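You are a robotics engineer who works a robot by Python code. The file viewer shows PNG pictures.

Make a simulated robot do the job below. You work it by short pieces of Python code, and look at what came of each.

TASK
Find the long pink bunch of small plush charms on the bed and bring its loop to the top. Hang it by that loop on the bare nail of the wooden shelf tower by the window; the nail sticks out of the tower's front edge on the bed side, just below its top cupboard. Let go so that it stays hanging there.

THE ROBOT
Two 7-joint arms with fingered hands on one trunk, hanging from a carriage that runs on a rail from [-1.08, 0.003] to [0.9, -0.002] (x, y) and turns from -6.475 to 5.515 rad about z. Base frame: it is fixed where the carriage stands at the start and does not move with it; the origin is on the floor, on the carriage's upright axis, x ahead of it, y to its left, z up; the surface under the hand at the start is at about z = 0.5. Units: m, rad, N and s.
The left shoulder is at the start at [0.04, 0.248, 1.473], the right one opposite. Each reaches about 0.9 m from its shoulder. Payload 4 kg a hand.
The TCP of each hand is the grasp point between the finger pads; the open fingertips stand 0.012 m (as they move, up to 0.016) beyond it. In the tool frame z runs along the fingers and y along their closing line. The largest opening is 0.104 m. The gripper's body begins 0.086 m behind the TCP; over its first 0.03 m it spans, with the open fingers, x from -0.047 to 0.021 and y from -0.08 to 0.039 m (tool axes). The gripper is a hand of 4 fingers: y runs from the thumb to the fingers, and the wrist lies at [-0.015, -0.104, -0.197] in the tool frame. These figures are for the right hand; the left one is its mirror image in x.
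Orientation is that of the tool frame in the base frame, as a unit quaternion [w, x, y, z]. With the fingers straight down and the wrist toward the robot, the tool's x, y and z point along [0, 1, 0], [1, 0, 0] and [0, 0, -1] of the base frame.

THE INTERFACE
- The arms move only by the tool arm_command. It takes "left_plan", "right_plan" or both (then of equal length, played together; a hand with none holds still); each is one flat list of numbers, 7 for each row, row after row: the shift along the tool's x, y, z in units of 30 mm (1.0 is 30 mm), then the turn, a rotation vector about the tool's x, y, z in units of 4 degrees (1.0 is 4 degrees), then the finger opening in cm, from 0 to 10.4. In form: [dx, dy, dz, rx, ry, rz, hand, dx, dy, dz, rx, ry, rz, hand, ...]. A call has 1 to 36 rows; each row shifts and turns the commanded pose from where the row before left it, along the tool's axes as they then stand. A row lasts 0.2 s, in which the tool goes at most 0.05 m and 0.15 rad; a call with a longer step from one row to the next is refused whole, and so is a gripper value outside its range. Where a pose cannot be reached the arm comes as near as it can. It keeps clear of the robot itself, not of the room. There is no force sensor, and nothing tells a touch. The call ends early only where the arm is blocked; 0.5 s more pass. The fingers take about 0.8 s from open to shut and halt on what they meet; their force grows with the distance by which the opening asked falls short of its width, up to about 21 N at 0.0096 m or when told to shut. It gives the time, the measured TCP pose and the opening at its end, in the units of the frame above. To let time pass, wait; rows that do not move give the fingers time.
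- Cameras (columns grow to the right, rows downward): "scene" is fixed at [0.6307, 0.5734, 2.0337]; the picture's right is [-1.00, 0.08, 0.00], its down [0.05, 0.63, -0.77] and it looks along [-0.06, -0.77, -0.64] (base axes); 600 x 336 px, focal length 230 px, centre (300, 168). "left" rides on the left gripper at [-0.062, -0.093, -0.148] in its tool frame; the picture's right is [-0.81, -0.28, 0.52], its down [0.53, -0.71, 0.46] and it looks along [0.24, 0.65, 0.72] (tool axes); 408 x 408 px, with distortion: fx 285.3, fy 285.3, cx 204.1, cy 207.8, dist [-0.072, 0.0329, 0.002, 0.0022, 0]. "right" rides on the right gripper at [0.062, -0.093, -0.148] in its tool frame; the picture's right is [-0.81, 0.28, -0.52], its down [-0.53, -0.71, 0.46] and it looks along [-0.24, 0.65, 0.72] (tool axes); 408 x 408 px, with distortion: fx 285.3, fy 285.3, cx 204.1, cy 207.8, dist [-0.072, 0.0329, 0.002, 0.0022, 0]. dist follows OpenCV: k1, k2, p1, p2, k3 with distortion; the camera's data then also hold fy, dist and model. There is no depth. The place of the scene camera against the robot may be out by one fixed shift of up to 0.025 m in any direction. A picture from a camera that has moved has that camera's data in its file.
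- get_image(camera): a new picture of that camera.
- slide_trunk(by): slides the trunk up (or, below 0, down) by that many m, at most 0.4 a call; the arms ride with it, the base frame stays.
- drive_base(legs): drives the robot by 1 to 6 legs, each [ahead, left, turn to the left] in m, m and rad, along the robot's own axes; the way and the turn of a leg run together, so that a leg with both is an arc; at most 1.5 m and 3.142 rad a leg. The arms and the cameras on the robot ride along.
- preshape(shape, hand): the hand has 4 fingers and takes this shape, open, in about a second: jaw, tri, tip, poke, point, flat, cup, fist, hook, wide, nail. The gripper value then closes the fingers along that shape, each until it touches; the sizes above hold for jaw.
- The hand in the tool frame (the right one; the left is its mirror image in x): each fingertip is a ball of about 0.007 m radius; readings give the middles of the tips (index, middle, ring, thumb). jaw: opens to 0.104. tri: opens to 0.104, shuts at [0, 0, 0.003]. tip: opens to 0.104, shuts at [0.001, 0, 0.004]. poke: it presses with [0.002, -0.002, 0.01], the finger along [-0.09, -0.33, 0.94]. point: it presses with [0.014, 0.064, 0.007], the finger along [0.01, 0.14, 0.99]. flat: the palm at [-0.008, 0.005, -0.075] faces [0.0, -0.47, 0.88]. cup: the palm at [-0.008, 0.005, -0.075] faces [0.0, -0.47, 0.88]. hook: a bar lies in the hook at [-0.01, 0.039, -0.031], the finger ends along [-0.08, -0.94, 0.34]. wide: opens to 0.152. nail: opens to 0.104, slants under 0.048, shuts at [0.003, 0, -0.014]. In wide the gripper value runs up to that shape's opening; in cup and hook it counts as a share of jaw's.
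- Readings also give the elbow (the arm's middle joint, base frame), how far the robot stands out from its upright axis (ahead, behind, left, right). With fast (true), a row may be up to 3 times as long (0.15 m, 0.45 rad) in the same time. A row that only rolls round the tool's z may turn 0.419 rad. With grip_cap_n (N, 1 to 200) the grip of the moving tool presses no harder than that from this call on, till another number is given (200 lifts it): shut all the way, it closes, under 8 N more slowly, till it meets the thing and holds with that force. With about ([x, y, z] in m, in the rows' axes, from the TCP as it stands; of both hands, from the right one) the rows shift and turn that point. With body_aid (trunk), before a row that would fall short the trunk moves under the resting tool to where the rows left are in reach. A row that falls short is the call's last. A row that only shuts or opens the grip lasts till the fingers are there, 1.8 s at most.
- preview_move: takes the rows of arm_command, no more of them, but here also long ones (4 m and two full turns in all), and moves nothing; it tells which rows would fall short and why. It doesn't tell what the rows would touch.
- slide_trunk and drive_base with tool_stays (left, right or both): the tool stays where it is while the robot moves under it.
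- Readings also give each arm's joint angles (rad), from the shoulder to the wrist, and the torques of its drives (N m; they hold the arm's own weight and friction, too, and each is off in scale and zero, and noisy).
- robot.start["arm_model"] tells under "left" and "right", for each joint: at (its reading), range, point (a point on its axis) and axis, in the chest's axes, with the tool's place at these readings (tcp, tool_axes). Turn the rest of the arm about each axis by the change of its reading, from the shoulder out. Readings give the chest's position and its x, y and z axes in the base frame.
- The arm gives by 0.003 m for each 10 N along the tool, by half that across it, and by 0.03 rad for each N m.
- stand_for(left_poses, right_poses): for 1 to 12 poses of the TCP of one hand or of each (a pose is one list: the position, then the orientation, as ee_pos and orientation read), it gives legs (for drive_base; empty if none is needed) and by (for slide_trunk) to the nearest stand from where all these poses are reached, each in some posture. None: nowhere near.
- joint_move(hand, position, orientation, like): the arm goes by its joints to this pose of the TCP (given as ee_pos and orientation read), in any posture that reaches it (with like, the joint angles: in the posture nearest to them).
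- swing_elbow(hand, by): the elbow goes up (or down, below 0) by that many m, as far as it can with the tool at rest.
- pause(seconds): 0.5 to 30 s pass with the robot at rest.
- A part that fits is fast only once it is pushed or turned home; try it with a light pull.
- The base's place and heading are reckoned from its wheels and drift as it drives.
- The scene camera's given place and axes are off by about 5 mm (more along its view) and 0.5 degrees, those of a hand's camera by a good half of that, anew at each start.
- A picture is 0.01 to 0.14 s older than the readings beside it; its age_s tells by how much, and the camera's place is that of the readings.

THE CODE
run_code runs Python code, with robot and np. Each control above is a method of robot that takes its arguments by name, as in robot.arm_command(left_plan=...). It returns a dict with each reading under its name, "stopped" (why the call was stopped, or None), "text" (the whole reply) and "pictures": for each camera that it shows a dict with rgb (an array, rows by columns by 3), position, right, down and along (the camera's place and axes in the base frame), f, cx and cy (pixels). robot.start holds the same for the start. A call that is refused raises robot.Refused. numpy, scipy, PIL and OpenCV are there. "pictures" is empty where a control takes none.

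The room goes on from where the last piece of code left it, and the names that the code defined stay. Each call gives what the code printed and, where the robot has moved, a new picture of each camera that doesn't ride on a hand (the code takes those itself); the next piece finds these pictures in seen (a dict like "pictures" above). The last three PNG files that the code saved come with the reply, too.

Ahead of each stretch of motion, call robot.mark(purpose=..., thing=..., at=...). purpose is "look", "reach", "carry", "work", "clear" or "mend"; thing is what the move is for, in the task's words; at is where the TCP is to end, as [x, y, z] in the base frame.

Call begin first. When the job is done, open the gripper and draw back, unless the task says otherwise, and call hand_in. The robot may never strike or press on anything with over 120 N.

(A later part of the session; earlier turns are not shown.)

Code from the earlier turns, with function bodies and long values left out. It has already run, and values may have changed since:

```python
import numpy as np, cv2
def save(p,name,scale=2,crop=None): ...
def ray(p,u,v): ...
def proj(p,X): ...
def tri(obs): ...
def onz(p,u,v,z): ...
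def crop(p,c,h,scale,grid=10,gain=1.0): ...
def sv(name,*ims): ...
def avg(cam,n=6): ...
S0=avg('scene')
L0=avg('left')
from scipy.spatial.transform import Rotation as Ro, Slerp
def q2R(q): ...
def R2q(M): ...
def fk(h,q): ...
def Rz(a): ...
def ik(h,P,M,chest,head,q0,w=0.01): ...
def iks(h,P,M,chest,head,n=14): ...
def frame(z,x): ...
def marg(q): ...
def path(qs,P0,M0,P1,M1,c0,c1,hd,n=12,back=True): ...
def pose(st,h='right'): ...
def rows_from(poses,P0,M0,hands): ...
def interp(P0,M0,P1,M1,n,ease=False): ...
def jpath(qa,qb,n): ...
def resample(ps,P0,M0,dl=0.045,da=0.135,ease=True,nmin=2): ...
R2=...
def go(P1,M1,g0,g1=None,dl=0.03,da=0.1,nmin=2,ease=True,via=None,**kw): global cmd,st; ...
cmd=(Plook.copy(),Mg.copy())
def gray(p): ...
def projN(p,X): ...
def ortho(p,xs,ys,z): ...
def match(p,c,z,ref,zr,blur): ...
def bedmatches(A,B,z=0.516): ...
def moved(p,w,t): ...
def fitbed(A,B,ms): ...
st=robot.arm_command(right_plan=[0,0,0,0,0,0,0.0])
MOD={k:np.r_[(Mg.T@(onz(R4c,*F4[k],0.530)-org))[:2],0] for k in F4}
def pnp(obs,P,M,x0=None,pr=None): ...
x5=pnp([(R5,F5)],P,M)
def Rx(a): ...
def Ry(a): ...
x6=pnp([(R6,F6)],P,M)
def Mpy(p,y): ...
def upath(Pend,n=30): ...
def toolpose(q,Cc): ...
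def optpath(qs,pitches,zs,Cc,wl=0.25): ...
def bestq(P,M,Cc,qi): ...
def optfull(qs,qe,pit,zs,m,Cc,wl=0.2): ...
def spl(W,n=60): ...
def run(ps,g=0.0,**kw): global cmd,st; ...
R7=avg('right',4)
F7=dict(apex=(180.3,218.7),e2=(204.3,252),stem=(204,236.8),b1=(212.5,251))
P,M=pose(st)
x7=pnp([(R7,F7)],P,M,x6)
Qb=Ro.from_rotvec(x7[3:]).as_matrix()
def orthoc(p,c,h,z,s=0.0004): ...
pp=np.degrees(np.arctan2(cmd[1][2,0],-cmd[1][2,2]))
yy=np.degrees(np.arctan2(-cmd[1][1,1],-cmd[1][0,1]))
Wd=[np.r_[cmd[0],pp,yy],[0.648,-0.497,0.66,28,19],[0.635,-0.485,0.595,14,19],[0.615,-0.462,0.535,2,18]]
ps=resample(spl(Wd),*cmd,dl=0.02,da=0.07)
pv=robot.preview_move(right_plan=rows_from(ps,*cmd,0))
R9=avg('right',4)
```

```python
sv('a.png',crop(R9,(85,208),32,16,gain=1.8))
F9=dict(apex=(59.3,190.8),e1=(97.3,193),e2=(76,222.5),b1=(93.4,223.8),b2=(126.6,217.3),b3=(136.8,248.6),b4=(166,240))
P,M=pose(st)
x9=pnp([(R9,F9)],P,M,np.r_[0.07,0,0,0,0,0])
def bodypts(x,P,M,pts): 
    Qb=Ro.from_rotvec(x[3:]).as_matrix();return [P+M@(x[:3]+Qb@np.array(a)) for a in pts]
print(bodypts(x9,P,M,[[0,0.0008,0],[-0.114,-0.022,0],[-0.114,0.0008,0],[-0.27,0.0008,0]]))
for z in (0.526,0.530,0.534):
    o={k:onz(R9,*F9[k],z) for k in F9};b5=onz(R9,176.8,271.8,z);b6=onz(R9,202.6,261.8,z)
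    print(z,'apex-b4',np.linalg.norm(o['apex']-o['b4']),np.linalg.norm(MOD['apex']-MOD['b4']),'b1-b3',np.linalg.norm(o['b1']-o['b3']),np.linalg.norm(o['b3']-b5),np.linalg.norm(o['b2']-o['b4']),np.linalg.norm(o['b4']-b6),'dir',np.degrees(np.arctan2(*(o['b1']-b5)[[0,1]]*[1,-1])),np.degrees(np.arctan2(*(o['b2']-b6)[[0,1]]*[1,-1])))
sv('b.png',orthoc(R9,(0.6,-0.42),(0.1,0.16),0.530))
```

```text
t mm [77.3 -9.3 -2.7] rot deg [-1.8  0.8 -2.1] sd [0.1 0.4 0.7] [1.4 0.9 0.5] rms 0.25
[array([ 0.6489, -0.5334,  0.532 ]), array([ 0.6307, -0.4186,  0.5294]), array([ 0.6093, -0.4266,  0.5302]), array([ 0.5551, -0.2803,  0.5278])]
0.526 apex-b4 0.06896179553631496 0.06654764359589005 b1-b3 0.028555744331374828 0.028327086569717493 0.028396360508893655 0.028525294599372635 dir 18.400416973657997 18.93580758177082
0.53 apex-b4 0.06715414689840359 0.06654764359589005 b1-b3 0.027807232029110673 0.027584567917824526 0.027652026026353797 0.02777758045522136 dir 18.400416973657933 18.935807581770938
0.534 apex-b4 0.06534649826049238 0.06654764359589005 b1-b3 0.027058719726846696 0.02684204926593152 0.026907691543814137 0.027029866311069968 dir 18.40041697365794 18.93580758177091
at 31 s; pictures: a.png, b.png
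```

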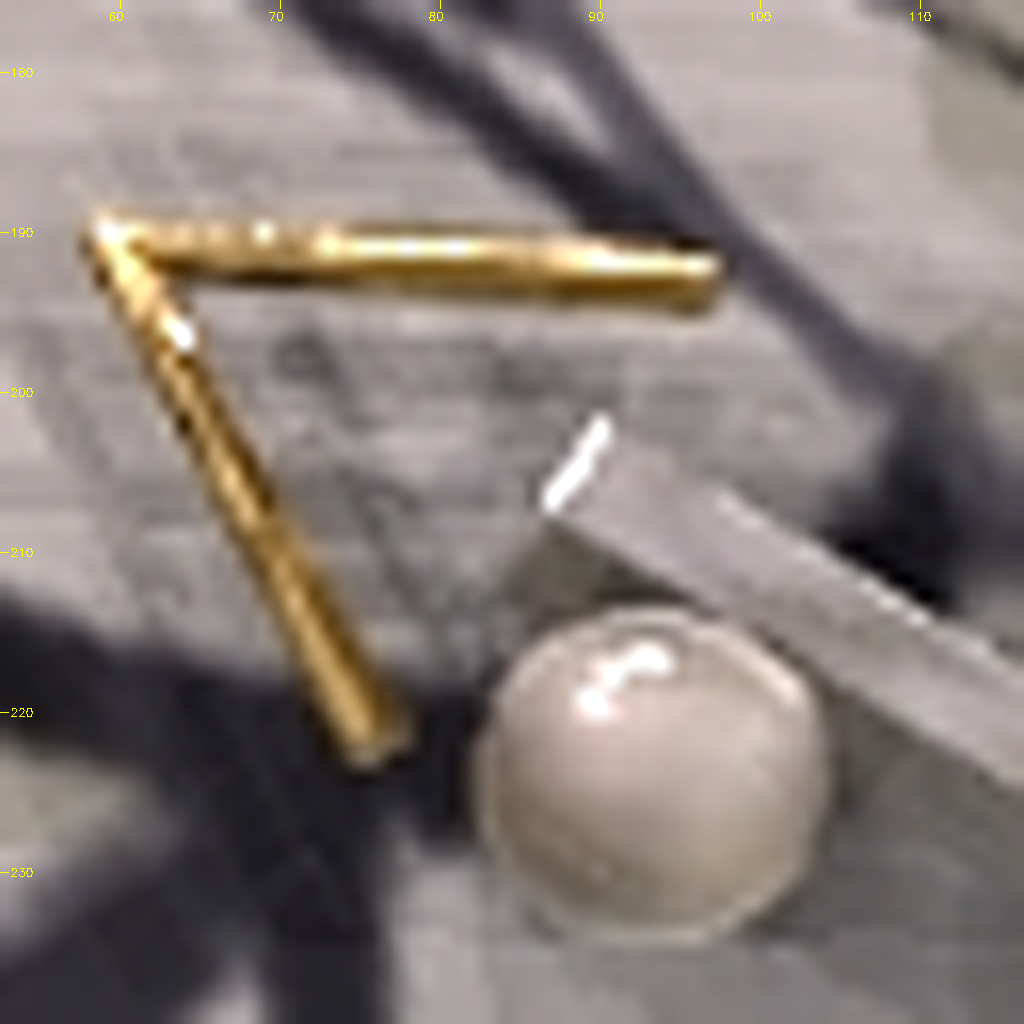

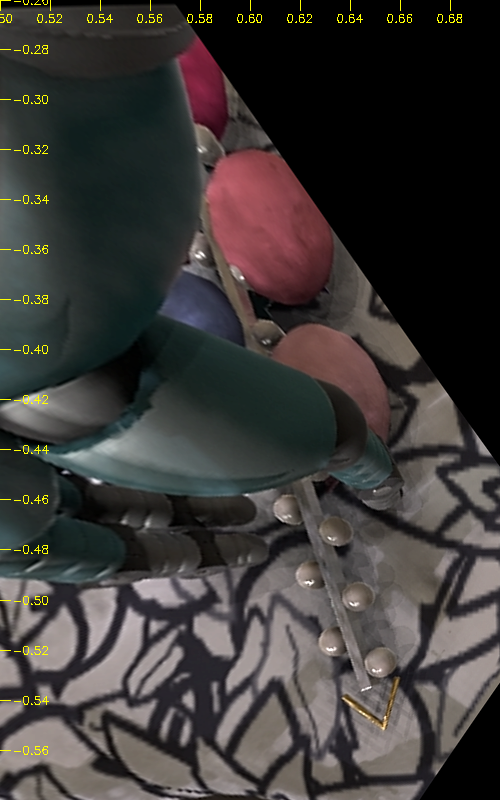

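```python
Mg2=Mpy(0,19);Pg2=np.array([0.634,-0.4276,0.5315])
robot.mark(purpose='reach',thing='top pink charm of the bunch',at=Pg2.tolist())
go([Pg2[0],Pg2[1],0.572],Mg2,4.5,8.0,dl=0.02,nmin=5,via=[(np.array([0.618,-0.459,0.556]),Mg2)])
st=robot.preshape(shape='tri',hand='right')
print(st['right_width'],st['right_fingertips'],st['right_ee_pos'])
R10=avg('right',4);save(R10,'r.png',3)
sv('b.png',orthoc(R10,(0.6,-0.42),(0.1,0.16),0.530))
```

```text
stopped None rows 6 pos [ 0.6332 -0.4286  0.5708] err [-0.0008 -0.001  -0.0012] [-0.32 -0.05  0.06] w 0.0815 q [0.932, 0.244, -1.976, 1.093, -2.047, 1.489, -0.058]
0.098 [[0.0084, 0.0571, 0.0044], [-0.0087, 0.0593, 0.004], [-0.0251, -0.0071, -0.0527], [0.0003, -0.0588, 0.0021]] [0.6329, -0.4296, 0.5712]
at 34 s; pictures: scene, r.png, b.png
```

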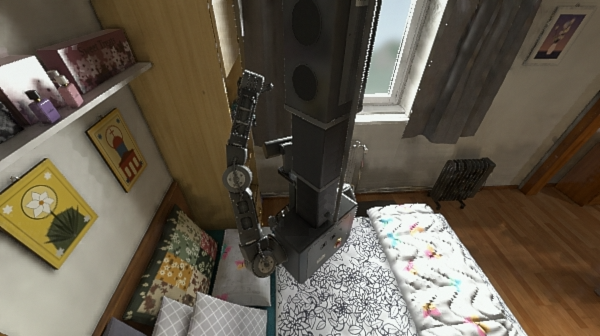

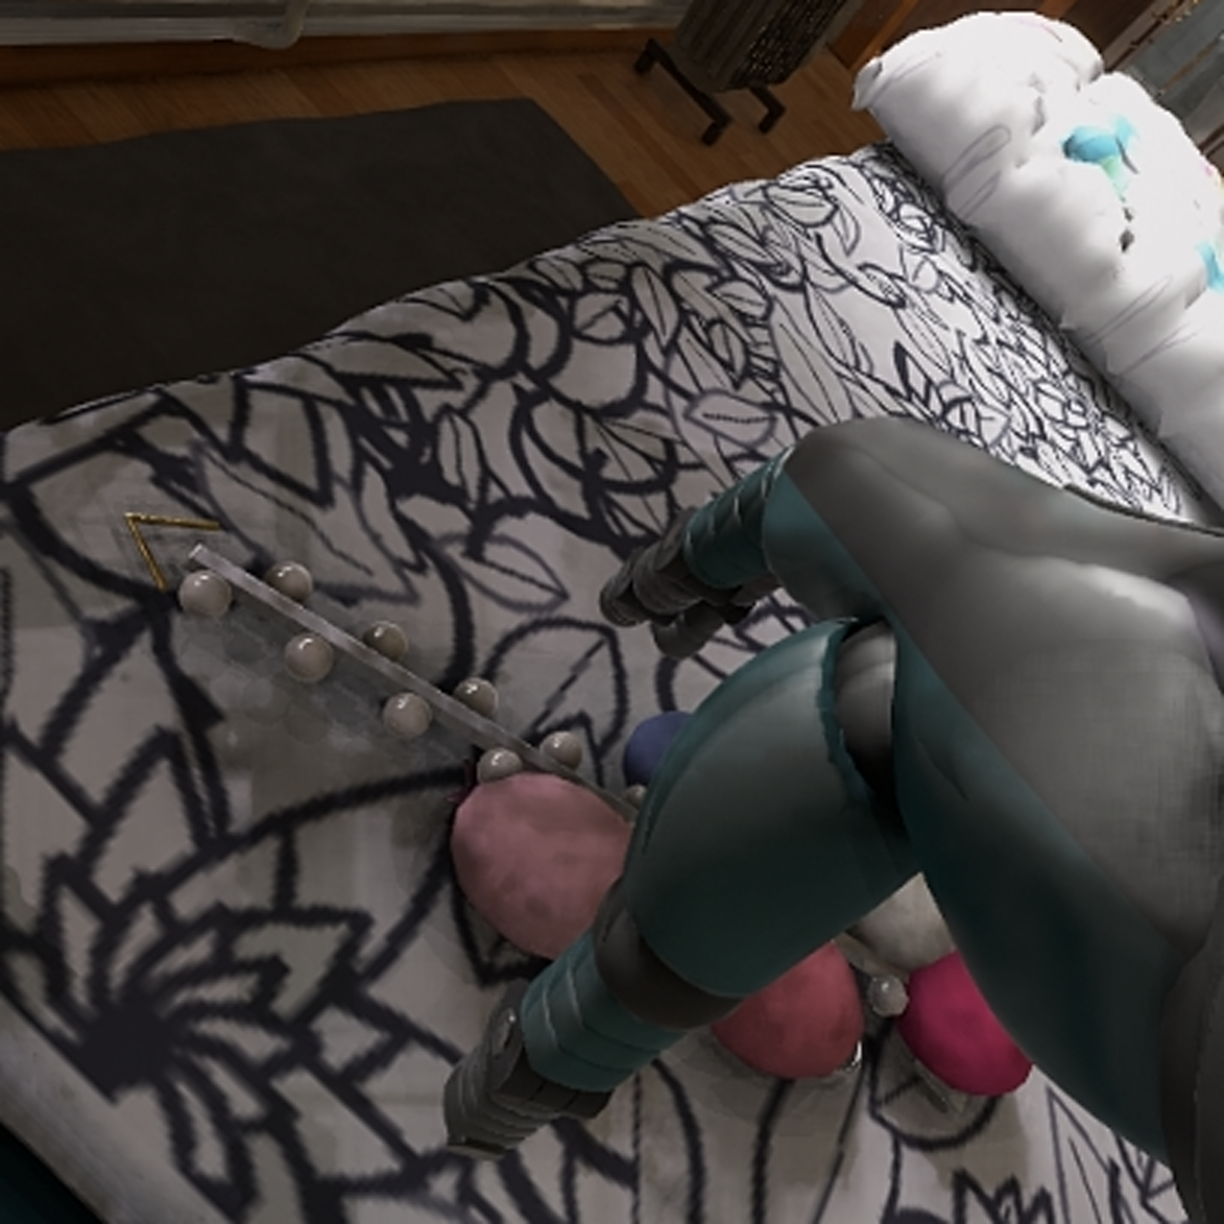

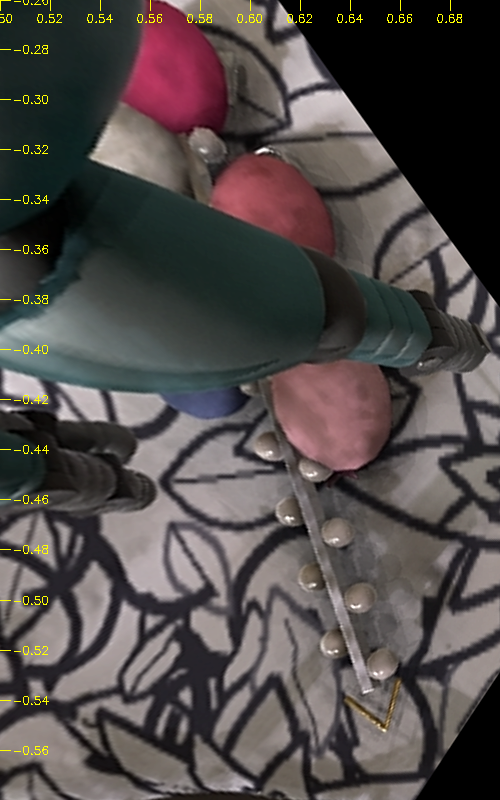

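```python
Pg2=np.array([0.6345,-0.427,0.5315])
ps=[(np.array([Pg2[0],Pg2[1],z]),Mg2) for z in (0.569,0.563,0.553,0.542,0.534,0.5315)]
run(ps,[7.0,6.0,6.0,6.0,6.0,6.0])
R11=avg('right',4);save(R11,'r.png',3)
sv('b.png',orthoc(R11,(0.6,-0.45),(0.1,0.13),0.530,0.0003))
```

```text
stopped None rows 6 pos [ 0.6354 -0.428   0.532 ] err [ 0.0009 -0.001   0.0005] [-0.32 -0.05  0.06] w 0.0595 q [0.848, 0.14, -1.983, 0.855, -2.053, 1.405, -0.136] [[0.0096, 0.0359, 0.0034], [-0.0087, 0.037, 0.0035], [-0.0243, -0.0075, -0.0553], [0.0003, -0.0365, 0.0041]]
at 35 s; pictures: scene, r.png, b.png
```

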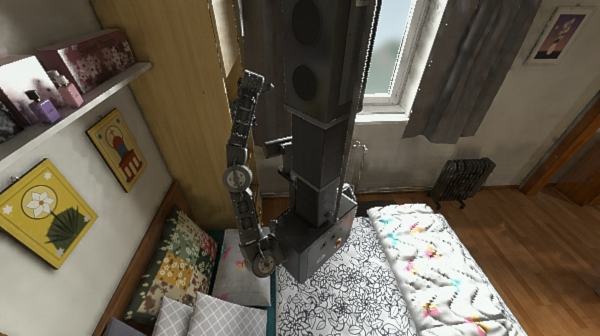

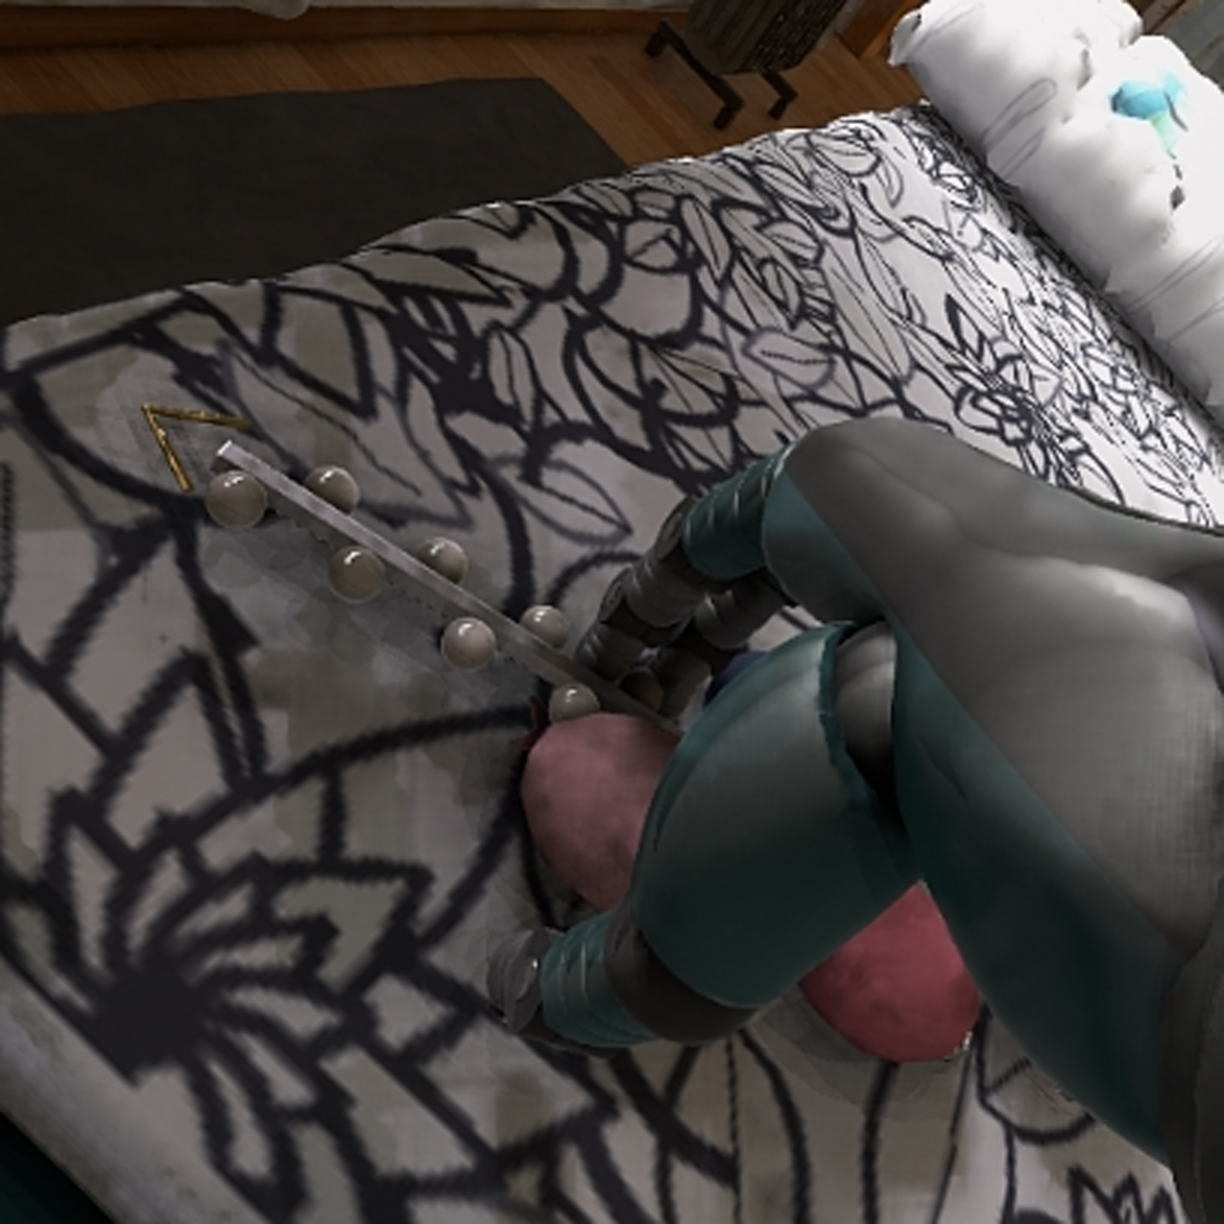

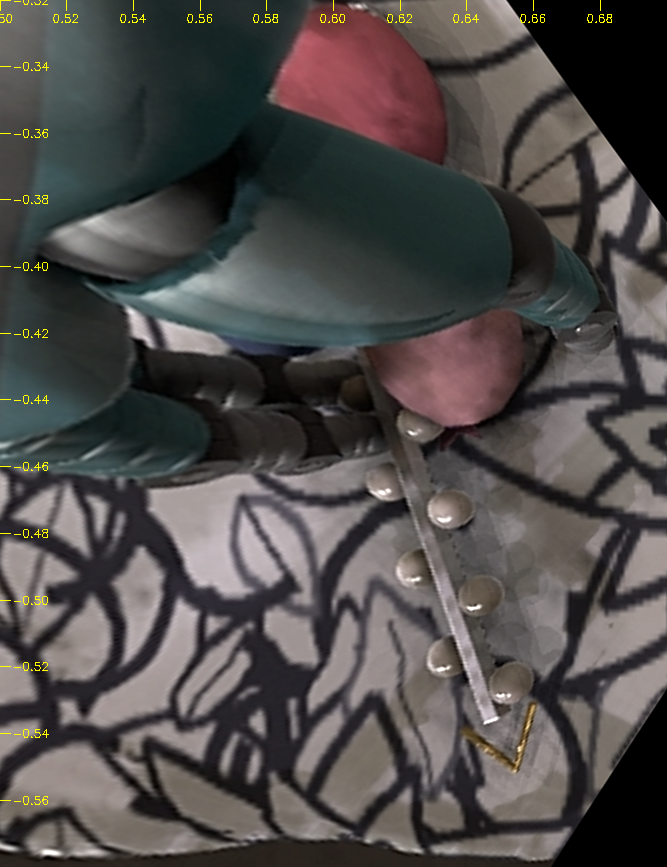

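```python
run([cmd]*4,[5.0,4.2,3.4,2.6])
R12=avg('right',4);save(R12,'r.png',3)
sv('a.png',crop(R12,(110,180),70,8,gain=1.8))
```

```text
stopped None rows 4 pos [ 0.637  -0.4293  0.5299] err [ 0.0025 -0.0023 -0.0016] [-0.23 -0.12  0.06] w 0.0346 q [0.848, 0.14, -1.981, 0.855, -2.053, 1.403, -0.136] [[0.0081, 0.0243, 0.0043], [-0.0093, 0.0264, 0.0028], [-0.0239, -0.0048, -0.0652], [0.0005, -0.0232, 0.0021]]
at 37 s; pictures: scene, r.png, a.png
```

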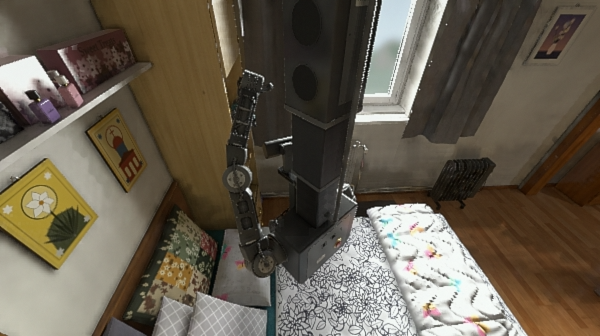

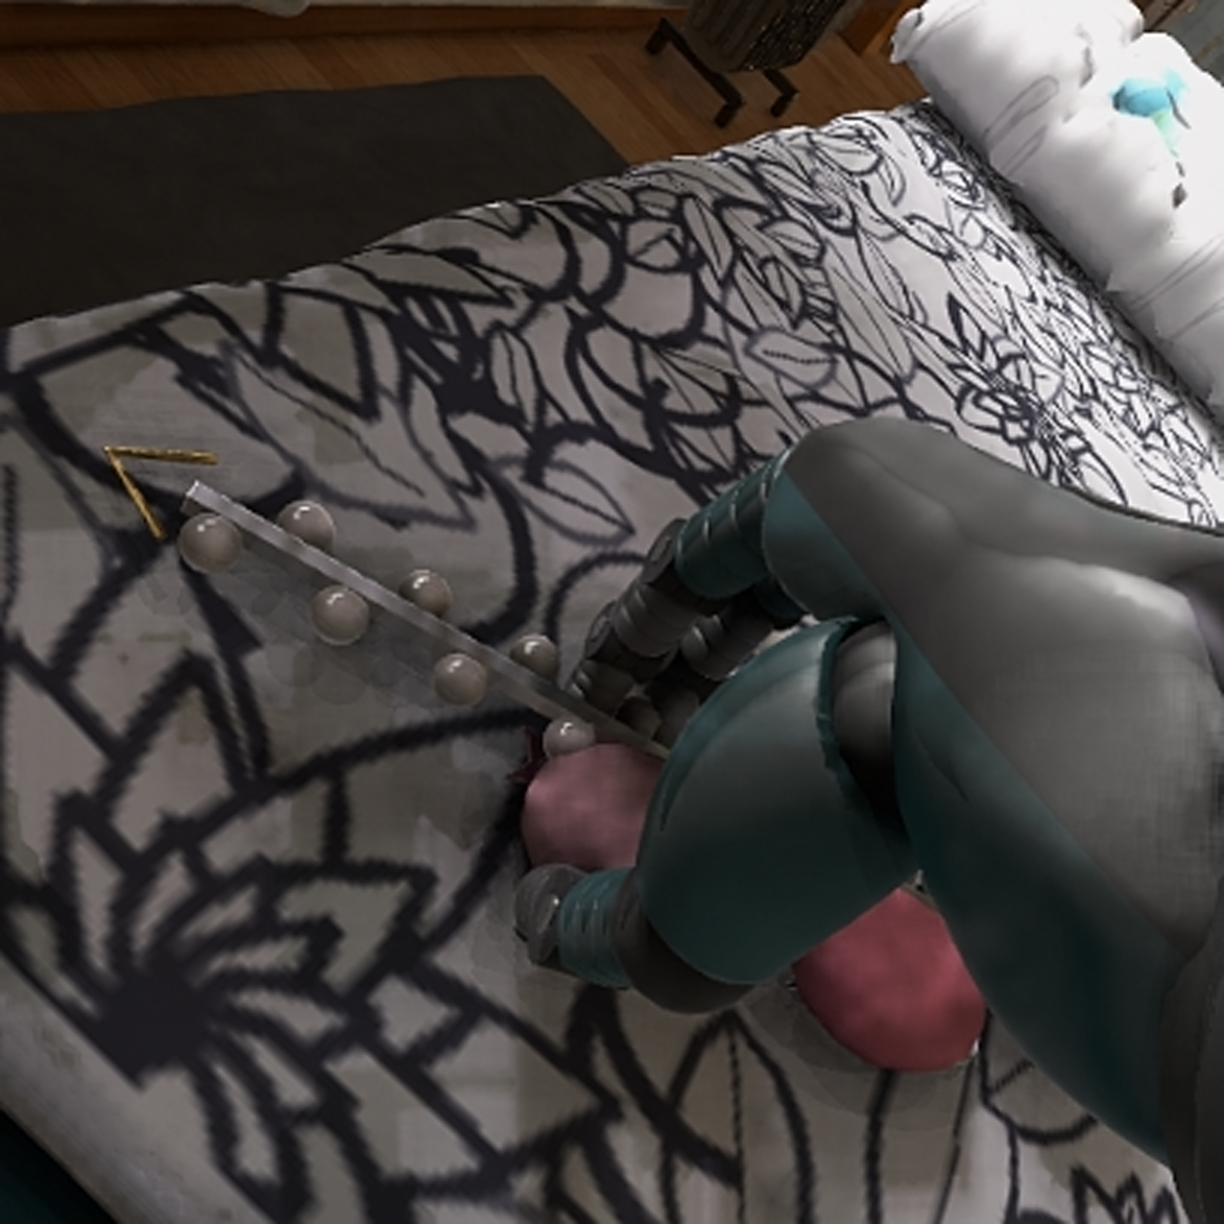

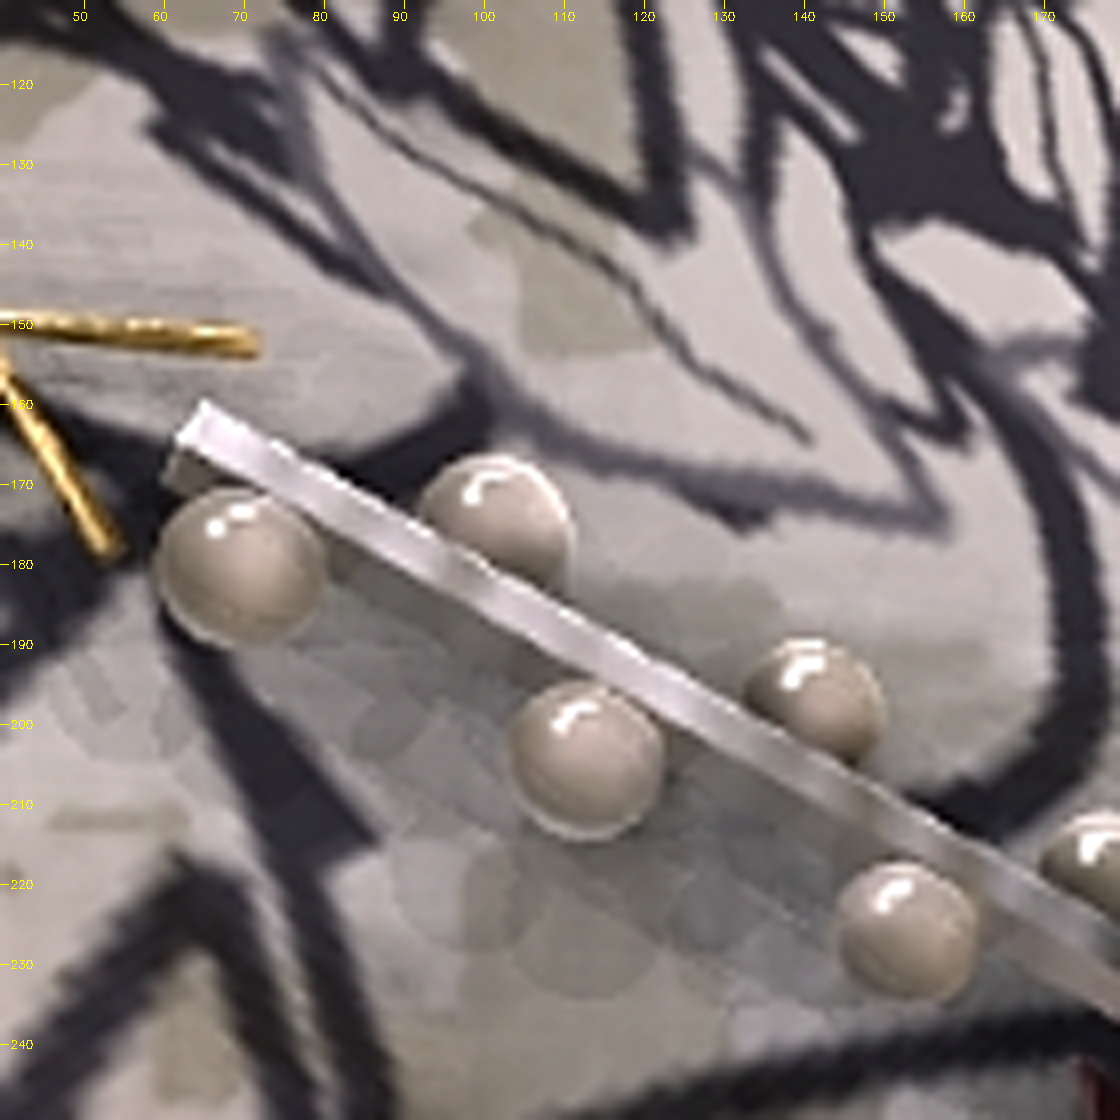

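```python
robot.mark(purpose='carry',thing='pink bunch of plush charms, loop to the top',at=[0.84,-0.62,1.48])
ps=[cmd]+resample(spl([np.r_[cmd[0],0,19],[0.636,-0.432,0.565,3,19],[0.642,-0.445,0.61,10,20]]),*cmd,dl=0.018,da=0.07)
run(ps,1.8)
R13=avg('right',4);save(R13,'r.png',3)
sv('a.png',crop(R12,(85,180),55,8,gain=1.8),crop(R13,(85,180),55,8,gain=1.8))
```

```text
stopped None rows 8 pos [ 0.643  -0.4467  0.6099] err [ 0.001  -0.0017 -0.0001] [-0.19 -0.09 -0.06] w 0.0261 q [1.012, 0.3, -2.016, 1.285, -2.152, 1.546, 0.136] [[0.0079, 0.0204, 0.0039], [-0.0083, 0.023, 0.0039], [-0.0248, -0.0039, -0.0658], [0.0001, -0.0183, 0.0025]]
at 39 s; pictures: scene, r.png, a.png
```

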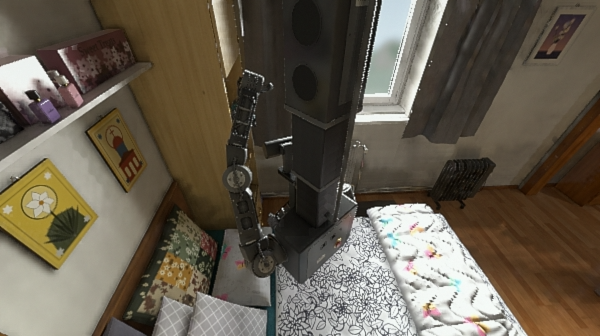

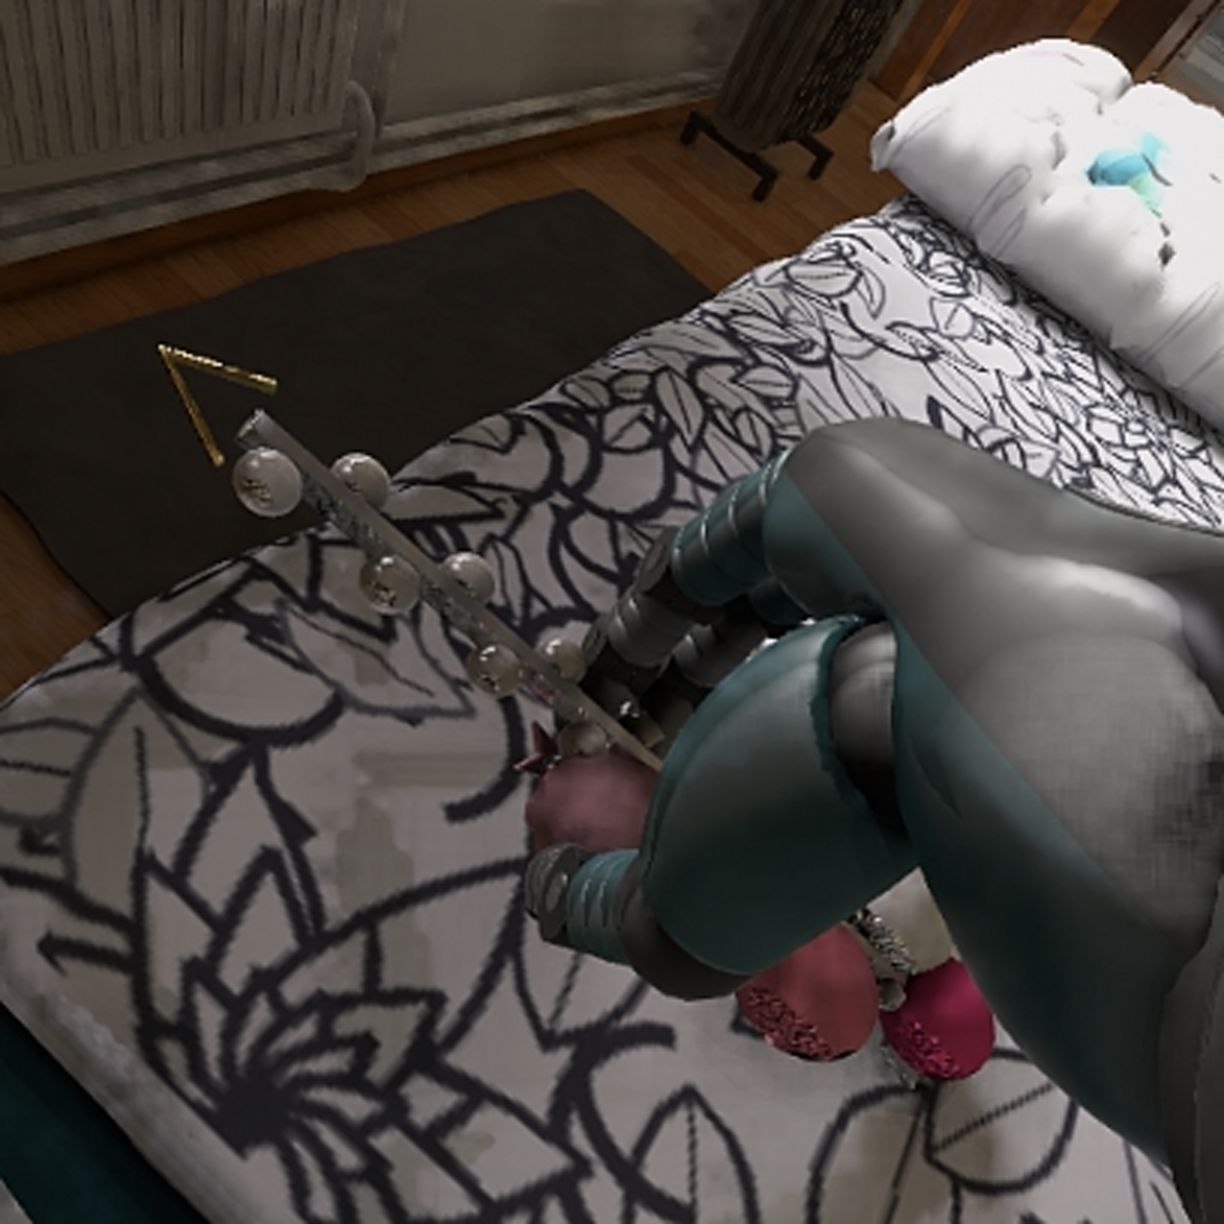

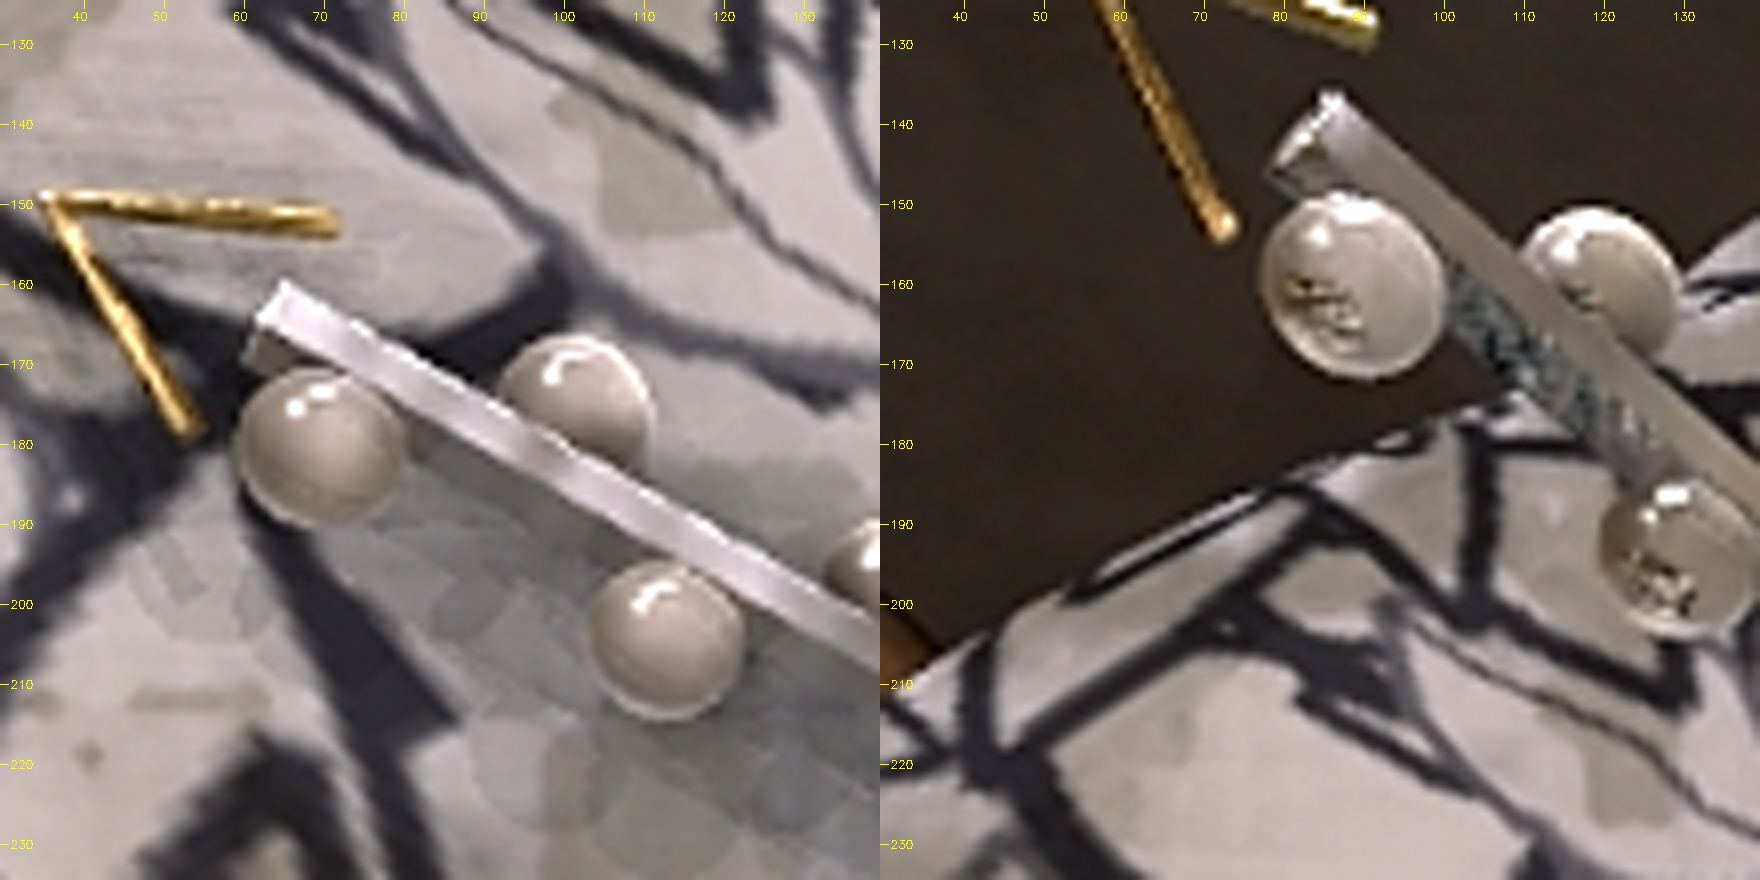

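```python
# regular bead row for the model
Qb=Ro.from_rotvec(x9[3:]).as_matrix()
MOD['b5']=2*MOD['b3']-MOD['b1'];MOD['b6']=2*MOD['b4']-MOD['b2']
MOD['b5'][1]=-0.0066;MOD['b6'][1]=0.0068
F12=dict(apex=(35.3,149.2),e1=(72,152.5),e2=(53.8,179),b1=(69.8,180.3),b2=(101.5,175.5),b3=(112.8,204.5),b4=(141.3,197.7),b5=(153,225.8),b6=(177.5,218.5))
F13=dict(apex=(53.5,115),e1=(91.5,128.3),e2=(72.8,154),b1=(88.8,160),b2=(119.3,160),b3=(129.3,194),b4=(155.3,192.3),b5=(164.3,223),b6=(186.3,219.7))
def camtool(p):
    # tool pose that belongs to a right-hand picture
    Ct=np.array([ [-0.8094,0.2753,-0.5188],[-0.5338,-0.7133,0.4542],[-0.245,0.6446,0.7242]])
    return Ct
Pn,Mn=pose(st)
CT=Mn.T@np.c_[R13['right'],R13['down'],R13['along']];ct=Mn.T@(R13['position']-Pn);print(CT,ct)
def tp(p):
    M=np.c_[p['right'],p['down'],p['along']]@CT.T;return p['position']-M@ct,M
def show(x,P,M):
    Qb=Ro.from_rotvec(x[3:]).as_matrix()
    for nm,a in dict(loop=[0.007,0.0008,0],stem105=[-0.105,0.0008,0],pink=[-0.114,-0.022,0],end=[-0.275,0,0]).items(): print('  ',nm,((x[:3]+Qb@np.array(a))*1000).round(1),P+M@(x[:3]+Qb@np.array(a)))
x12=pnp([(R12,F12)],*tp(R12),np.r_[0.1,0,0,0,0,0]);show(x12,*tp(R12))
x13=pnp([(R13,F13)],*tp(R13),x12);show(x13,*tp(R13))
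sv('a.png',crop(R11,(200,265),62,7,gain=2.2),crop(R13,(200,265),62,7,gain=2.2))
```

```text
[[-0.8116 -0.5321 -0.241 ]
 [ 0.2755 -0.7125  0.6452]
 [-0.515   0.4573  0.7251]] [ 0.0617 -0.0928 -0.1488]
t mm [101.3   5.4  -1.6] rot deg [-1.   3.3 -6.3] sd [0.1 0.4 0.6] [1.1 0.6 0.4] rms 0.5
   loop [108.3   5.4  -2. ] [ 0.6663 -0.5341  0.534 ]
   stem105 [-2.8 17.7  4.3] [ 0.6188 -0.4329  0.5275]
   pink [-14.2  -4.    5.2] [ 0.6356 -0.4151  0.5266]
   end [-171.6   35.5   13.8] [ 0.5473 -0.279   0.5177]
t mm [ 94.6   3.5 -31.8] rot deg [ 4.8 18.6 -5.6] sd [0.2 0.4 0.5] [0.7 0.4 0.4] rms 0.56
   loop [101.3   3.7 -34. ] [ 0.6715 -0.536   0.6613]
   stem105 [-4.3 12.8  2.1] [ 0.6296 -0.4475  0.607 ]
   pink [-15.3  -9.1   3.5] [ 0.6466 -0.4301  0.6037]
   end [-164.7   25.9   56.9] [ 0.5668 -0.3127  0.5246]
at 39 s; pictures: a.png
```

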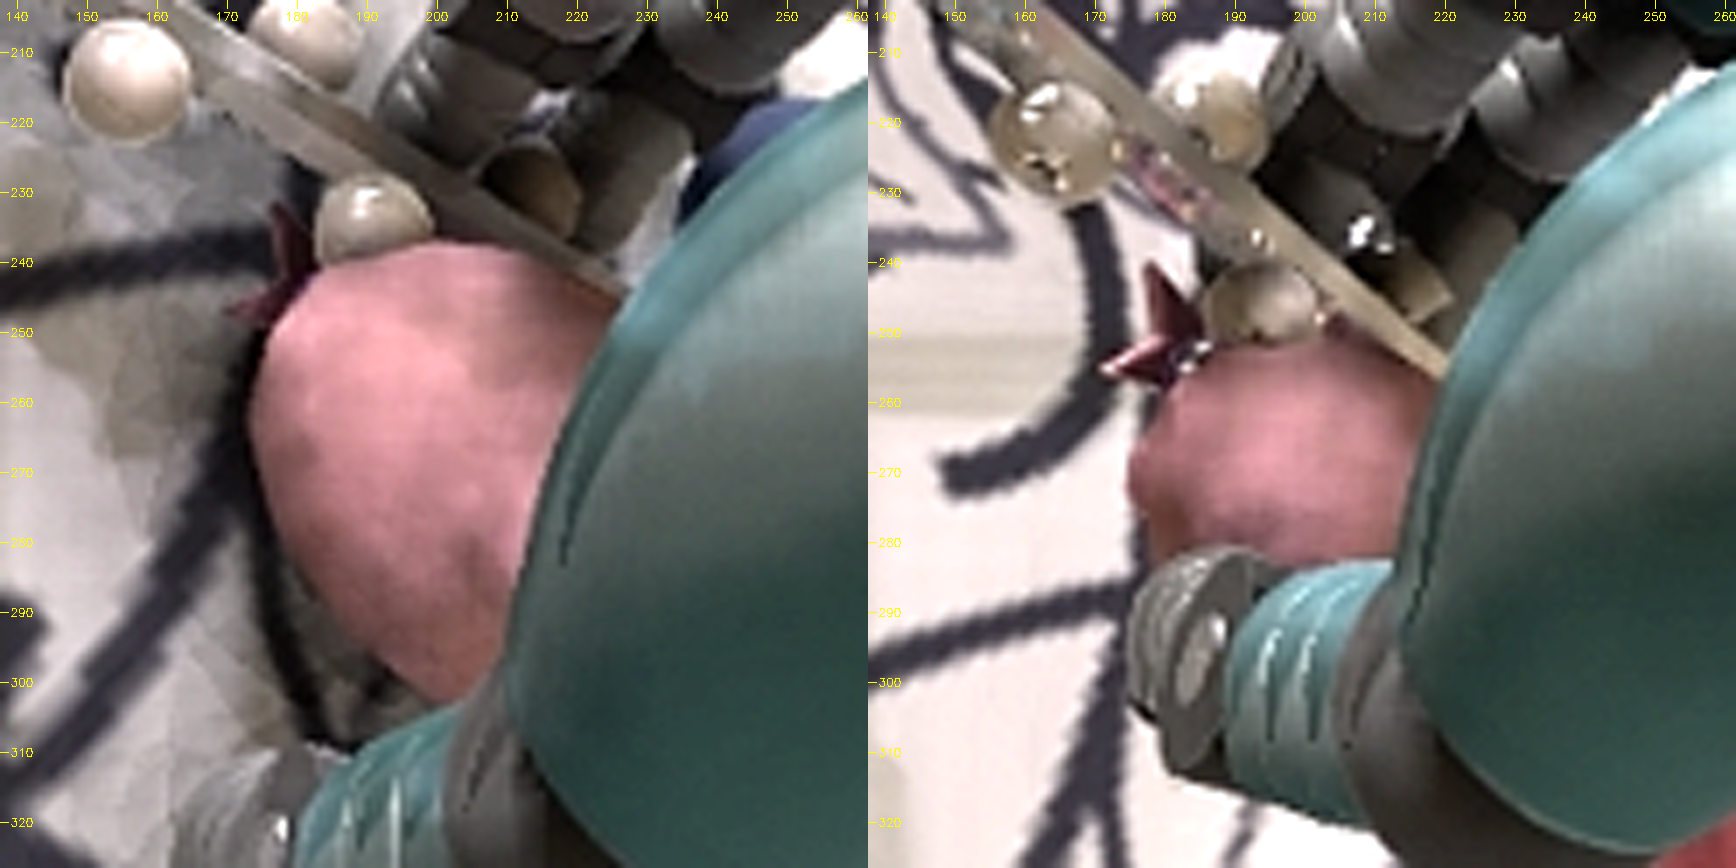

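```python
st=robot.pause(seconds=1.0)
print(st['right_width'],st['right_fingertips'],st['right_joint torques'],st['time'])
R14=avg('right',4)
sv('a.png',crop(R13,(130,190),100,4,gain=1.8),crop(R14,(130,190),100,4,gain=1.8))
def inbody(x,tips):
    Qb=Ro.from_rotvec(x[3:]).as_matrix();return [(Qb.T@(np.array(t)-x[:3])*1000).round(1) for t in tips]
print(inbody(x12,[[0.0081, 0.0243, 0.0043], [-0.0093, 0.0264, 0.0028],[0.0005, -0.0232, 0.0021]]))
print(inbody(x13,[[0.0079, 0.0204, 0.0039], [-0.0083, 0.023, 0.0039],[0.0001, -0.0183, 0.0025]]))
print(inbody(x5,[[0.0082, 0.0015, 0.0035], [-0.0114, 0.0021, 0.0026], [-0.0269, 0.0059, 0.0003], [0.0008, -0.0071, 0.0019]]))
print(inbody(x6,[[0.0046, 0.0012, 0.0033], [-0.0114, 0.0021, 0.0026], [-0.0283, 0.0057, 0.0009], [-0.0006, -0.0064, 0.0012]]))
```

```text
0.0249 [[0.0083, 0.0197, 0.0032], [-0.0086, 0.0223, 0.0034], [-0.0248, -0.0039, -0.0658], [0.0014, -0.0185, 0.0015]] [15.17, -0.64, 5.56, 1.58, -0.03, 0.8, -0.03] 40.4
[array([-94.9,   8.6,   0.8]), array([-112.3,    8.8,   -1.7]), array([-97.1, -39.4,  -2.6])]
[array([-94.7,   9.8,   4.8]), array([-110.2,   10.6,   -0.6]), array([-98.4, -29.6,   4.8])]
[array([-37.9,  11.8,   8.5]), array([-57.5,  11.9,   7.5]), array([-73.1,  15. ,   4.6]), array([-45.2,   3. ,   8.3])]
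[array([-39.4,  12.5,  12.5]), array([-55.2,  14.1,  10.2]), array([-71.6,  18.2,   6.3]), array([-44.9,   5. ,  11.4])]
at 40 s; pictures: scene, a.png
```

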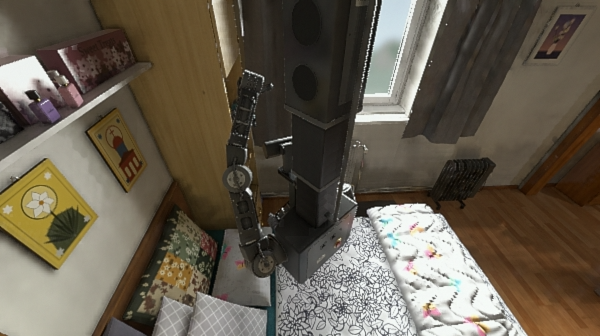

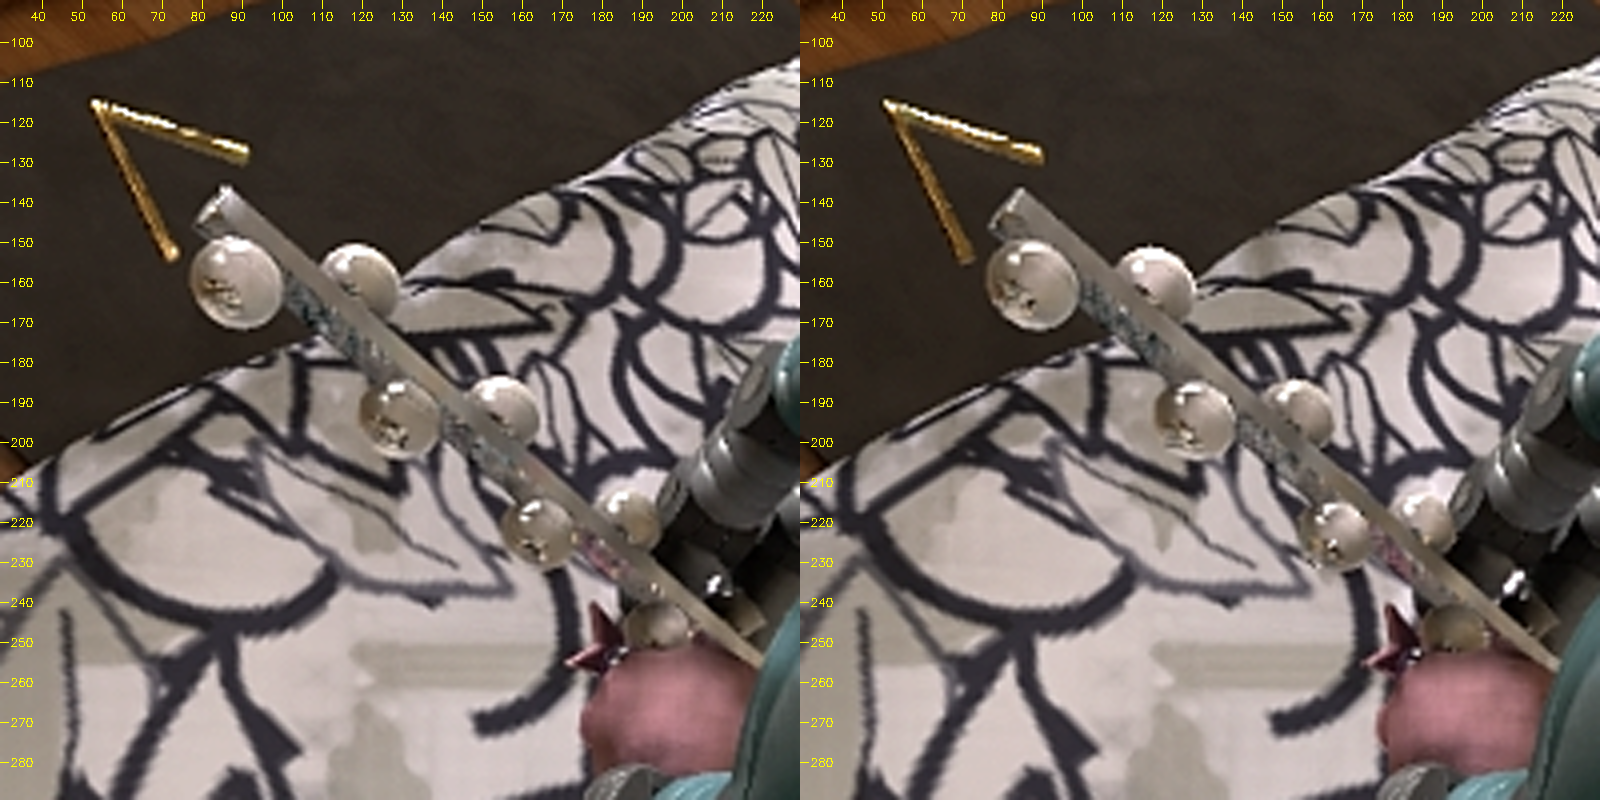

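```python
def ell_outline(p,P,M,x,c,ax):
    Qb=Ro.from_rotvec(x[3:]).as_matrix();rng=np.random.default_rng(0);d=rng.normal(size=(4000,3));d/=np.linalg.norm(d,axis=1)[:,None]
    X=P+(x[:3]+(np.array(c)+d*ax)@Qb.T)@M.T
    return cv2.convexHull(projN(p,X).astype(np.float32))[:,0]
def overlay(p,x,tips,c=(200,270),h=70,sc=6,gain=2.0):
    P,M=tp(p);im=crop(p,c,h,sc,gain=gain);o=np.array(c)-h-0.5
    for cc in ([-0.114,-0.022,0],[-0.151,0.023,0],[-0.187,-0.022,0]):
        cv2.polylines(im,[((ell_outline(p,P,M,x,cc,[0.0285,0.021,0.012])-o)*sc).astype(np.int32)],True,(0,255,0),1)
    for t in tips:
        X=P+M@np.array(t);uv=proj(p,X);rr=0.007*285/np.linalg.norm(X-p['position'])
        cv2.circle(im,tuple(((uv-o)*sc).astype(int).tolist()),int(rr*sc),(255,0,0),1)
    return im
F11=dict(apex=(48,135.5),e1=(82.5,141),e2=(62.3,162.5),b1=(78.5,166),b2=(110.3,163),b3=(118.3,191),b4=(146.5,187),b5=(155.7,214.2),b6=(181,208.7))
x11=pnp([(R11,F11)],*tp(R11),x12);show(x11,*tp(R11))
sv('a.png',overlay(R11,x11,[[0.0096, 0.0359, 0.0034], [-0.0087, 0.037, 0.0035], [0.0003, -0.0365, 0.0041]],(235,280),85,7),)
sv('b.png',overlay(R12,x12,[[0.0081, 0.0243, 0.0043], [-0.0093, 0.0264, 0.0028],[0.0005, -0.0232, 0.0021]],(235,280),85,7))
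sv('c.png',overlay(R13,x13,[[0.0079, 0.0204, 0.0039], [-0.0083, 0.023, 0.0039],[0.0001, -0.0183, 0.0025]],(235,280),85,7))
```

```text
t mm [103.1  18.4  -0.3] rot deg [-2.   1.1 -1.8] sd [0.1 0.4 0.5] [1.1 0.6 0.4] rms 0.4
   loop [110.1  19.   -0.5] [ 0.6524 -0.5399  0.5317]
   stem105 [-1.8 22.5  1.6] [ 0.6126 -0.4352  0.5296]
   pink [-11.5   0.    2.6] [ 0.6307 -0.4187  0.5286]
   end [-171.8   27.1    4.8] [ 0.5528 -0.2761  0.5263]
at 40 s; pictures: a.png, b.png, c.png
```

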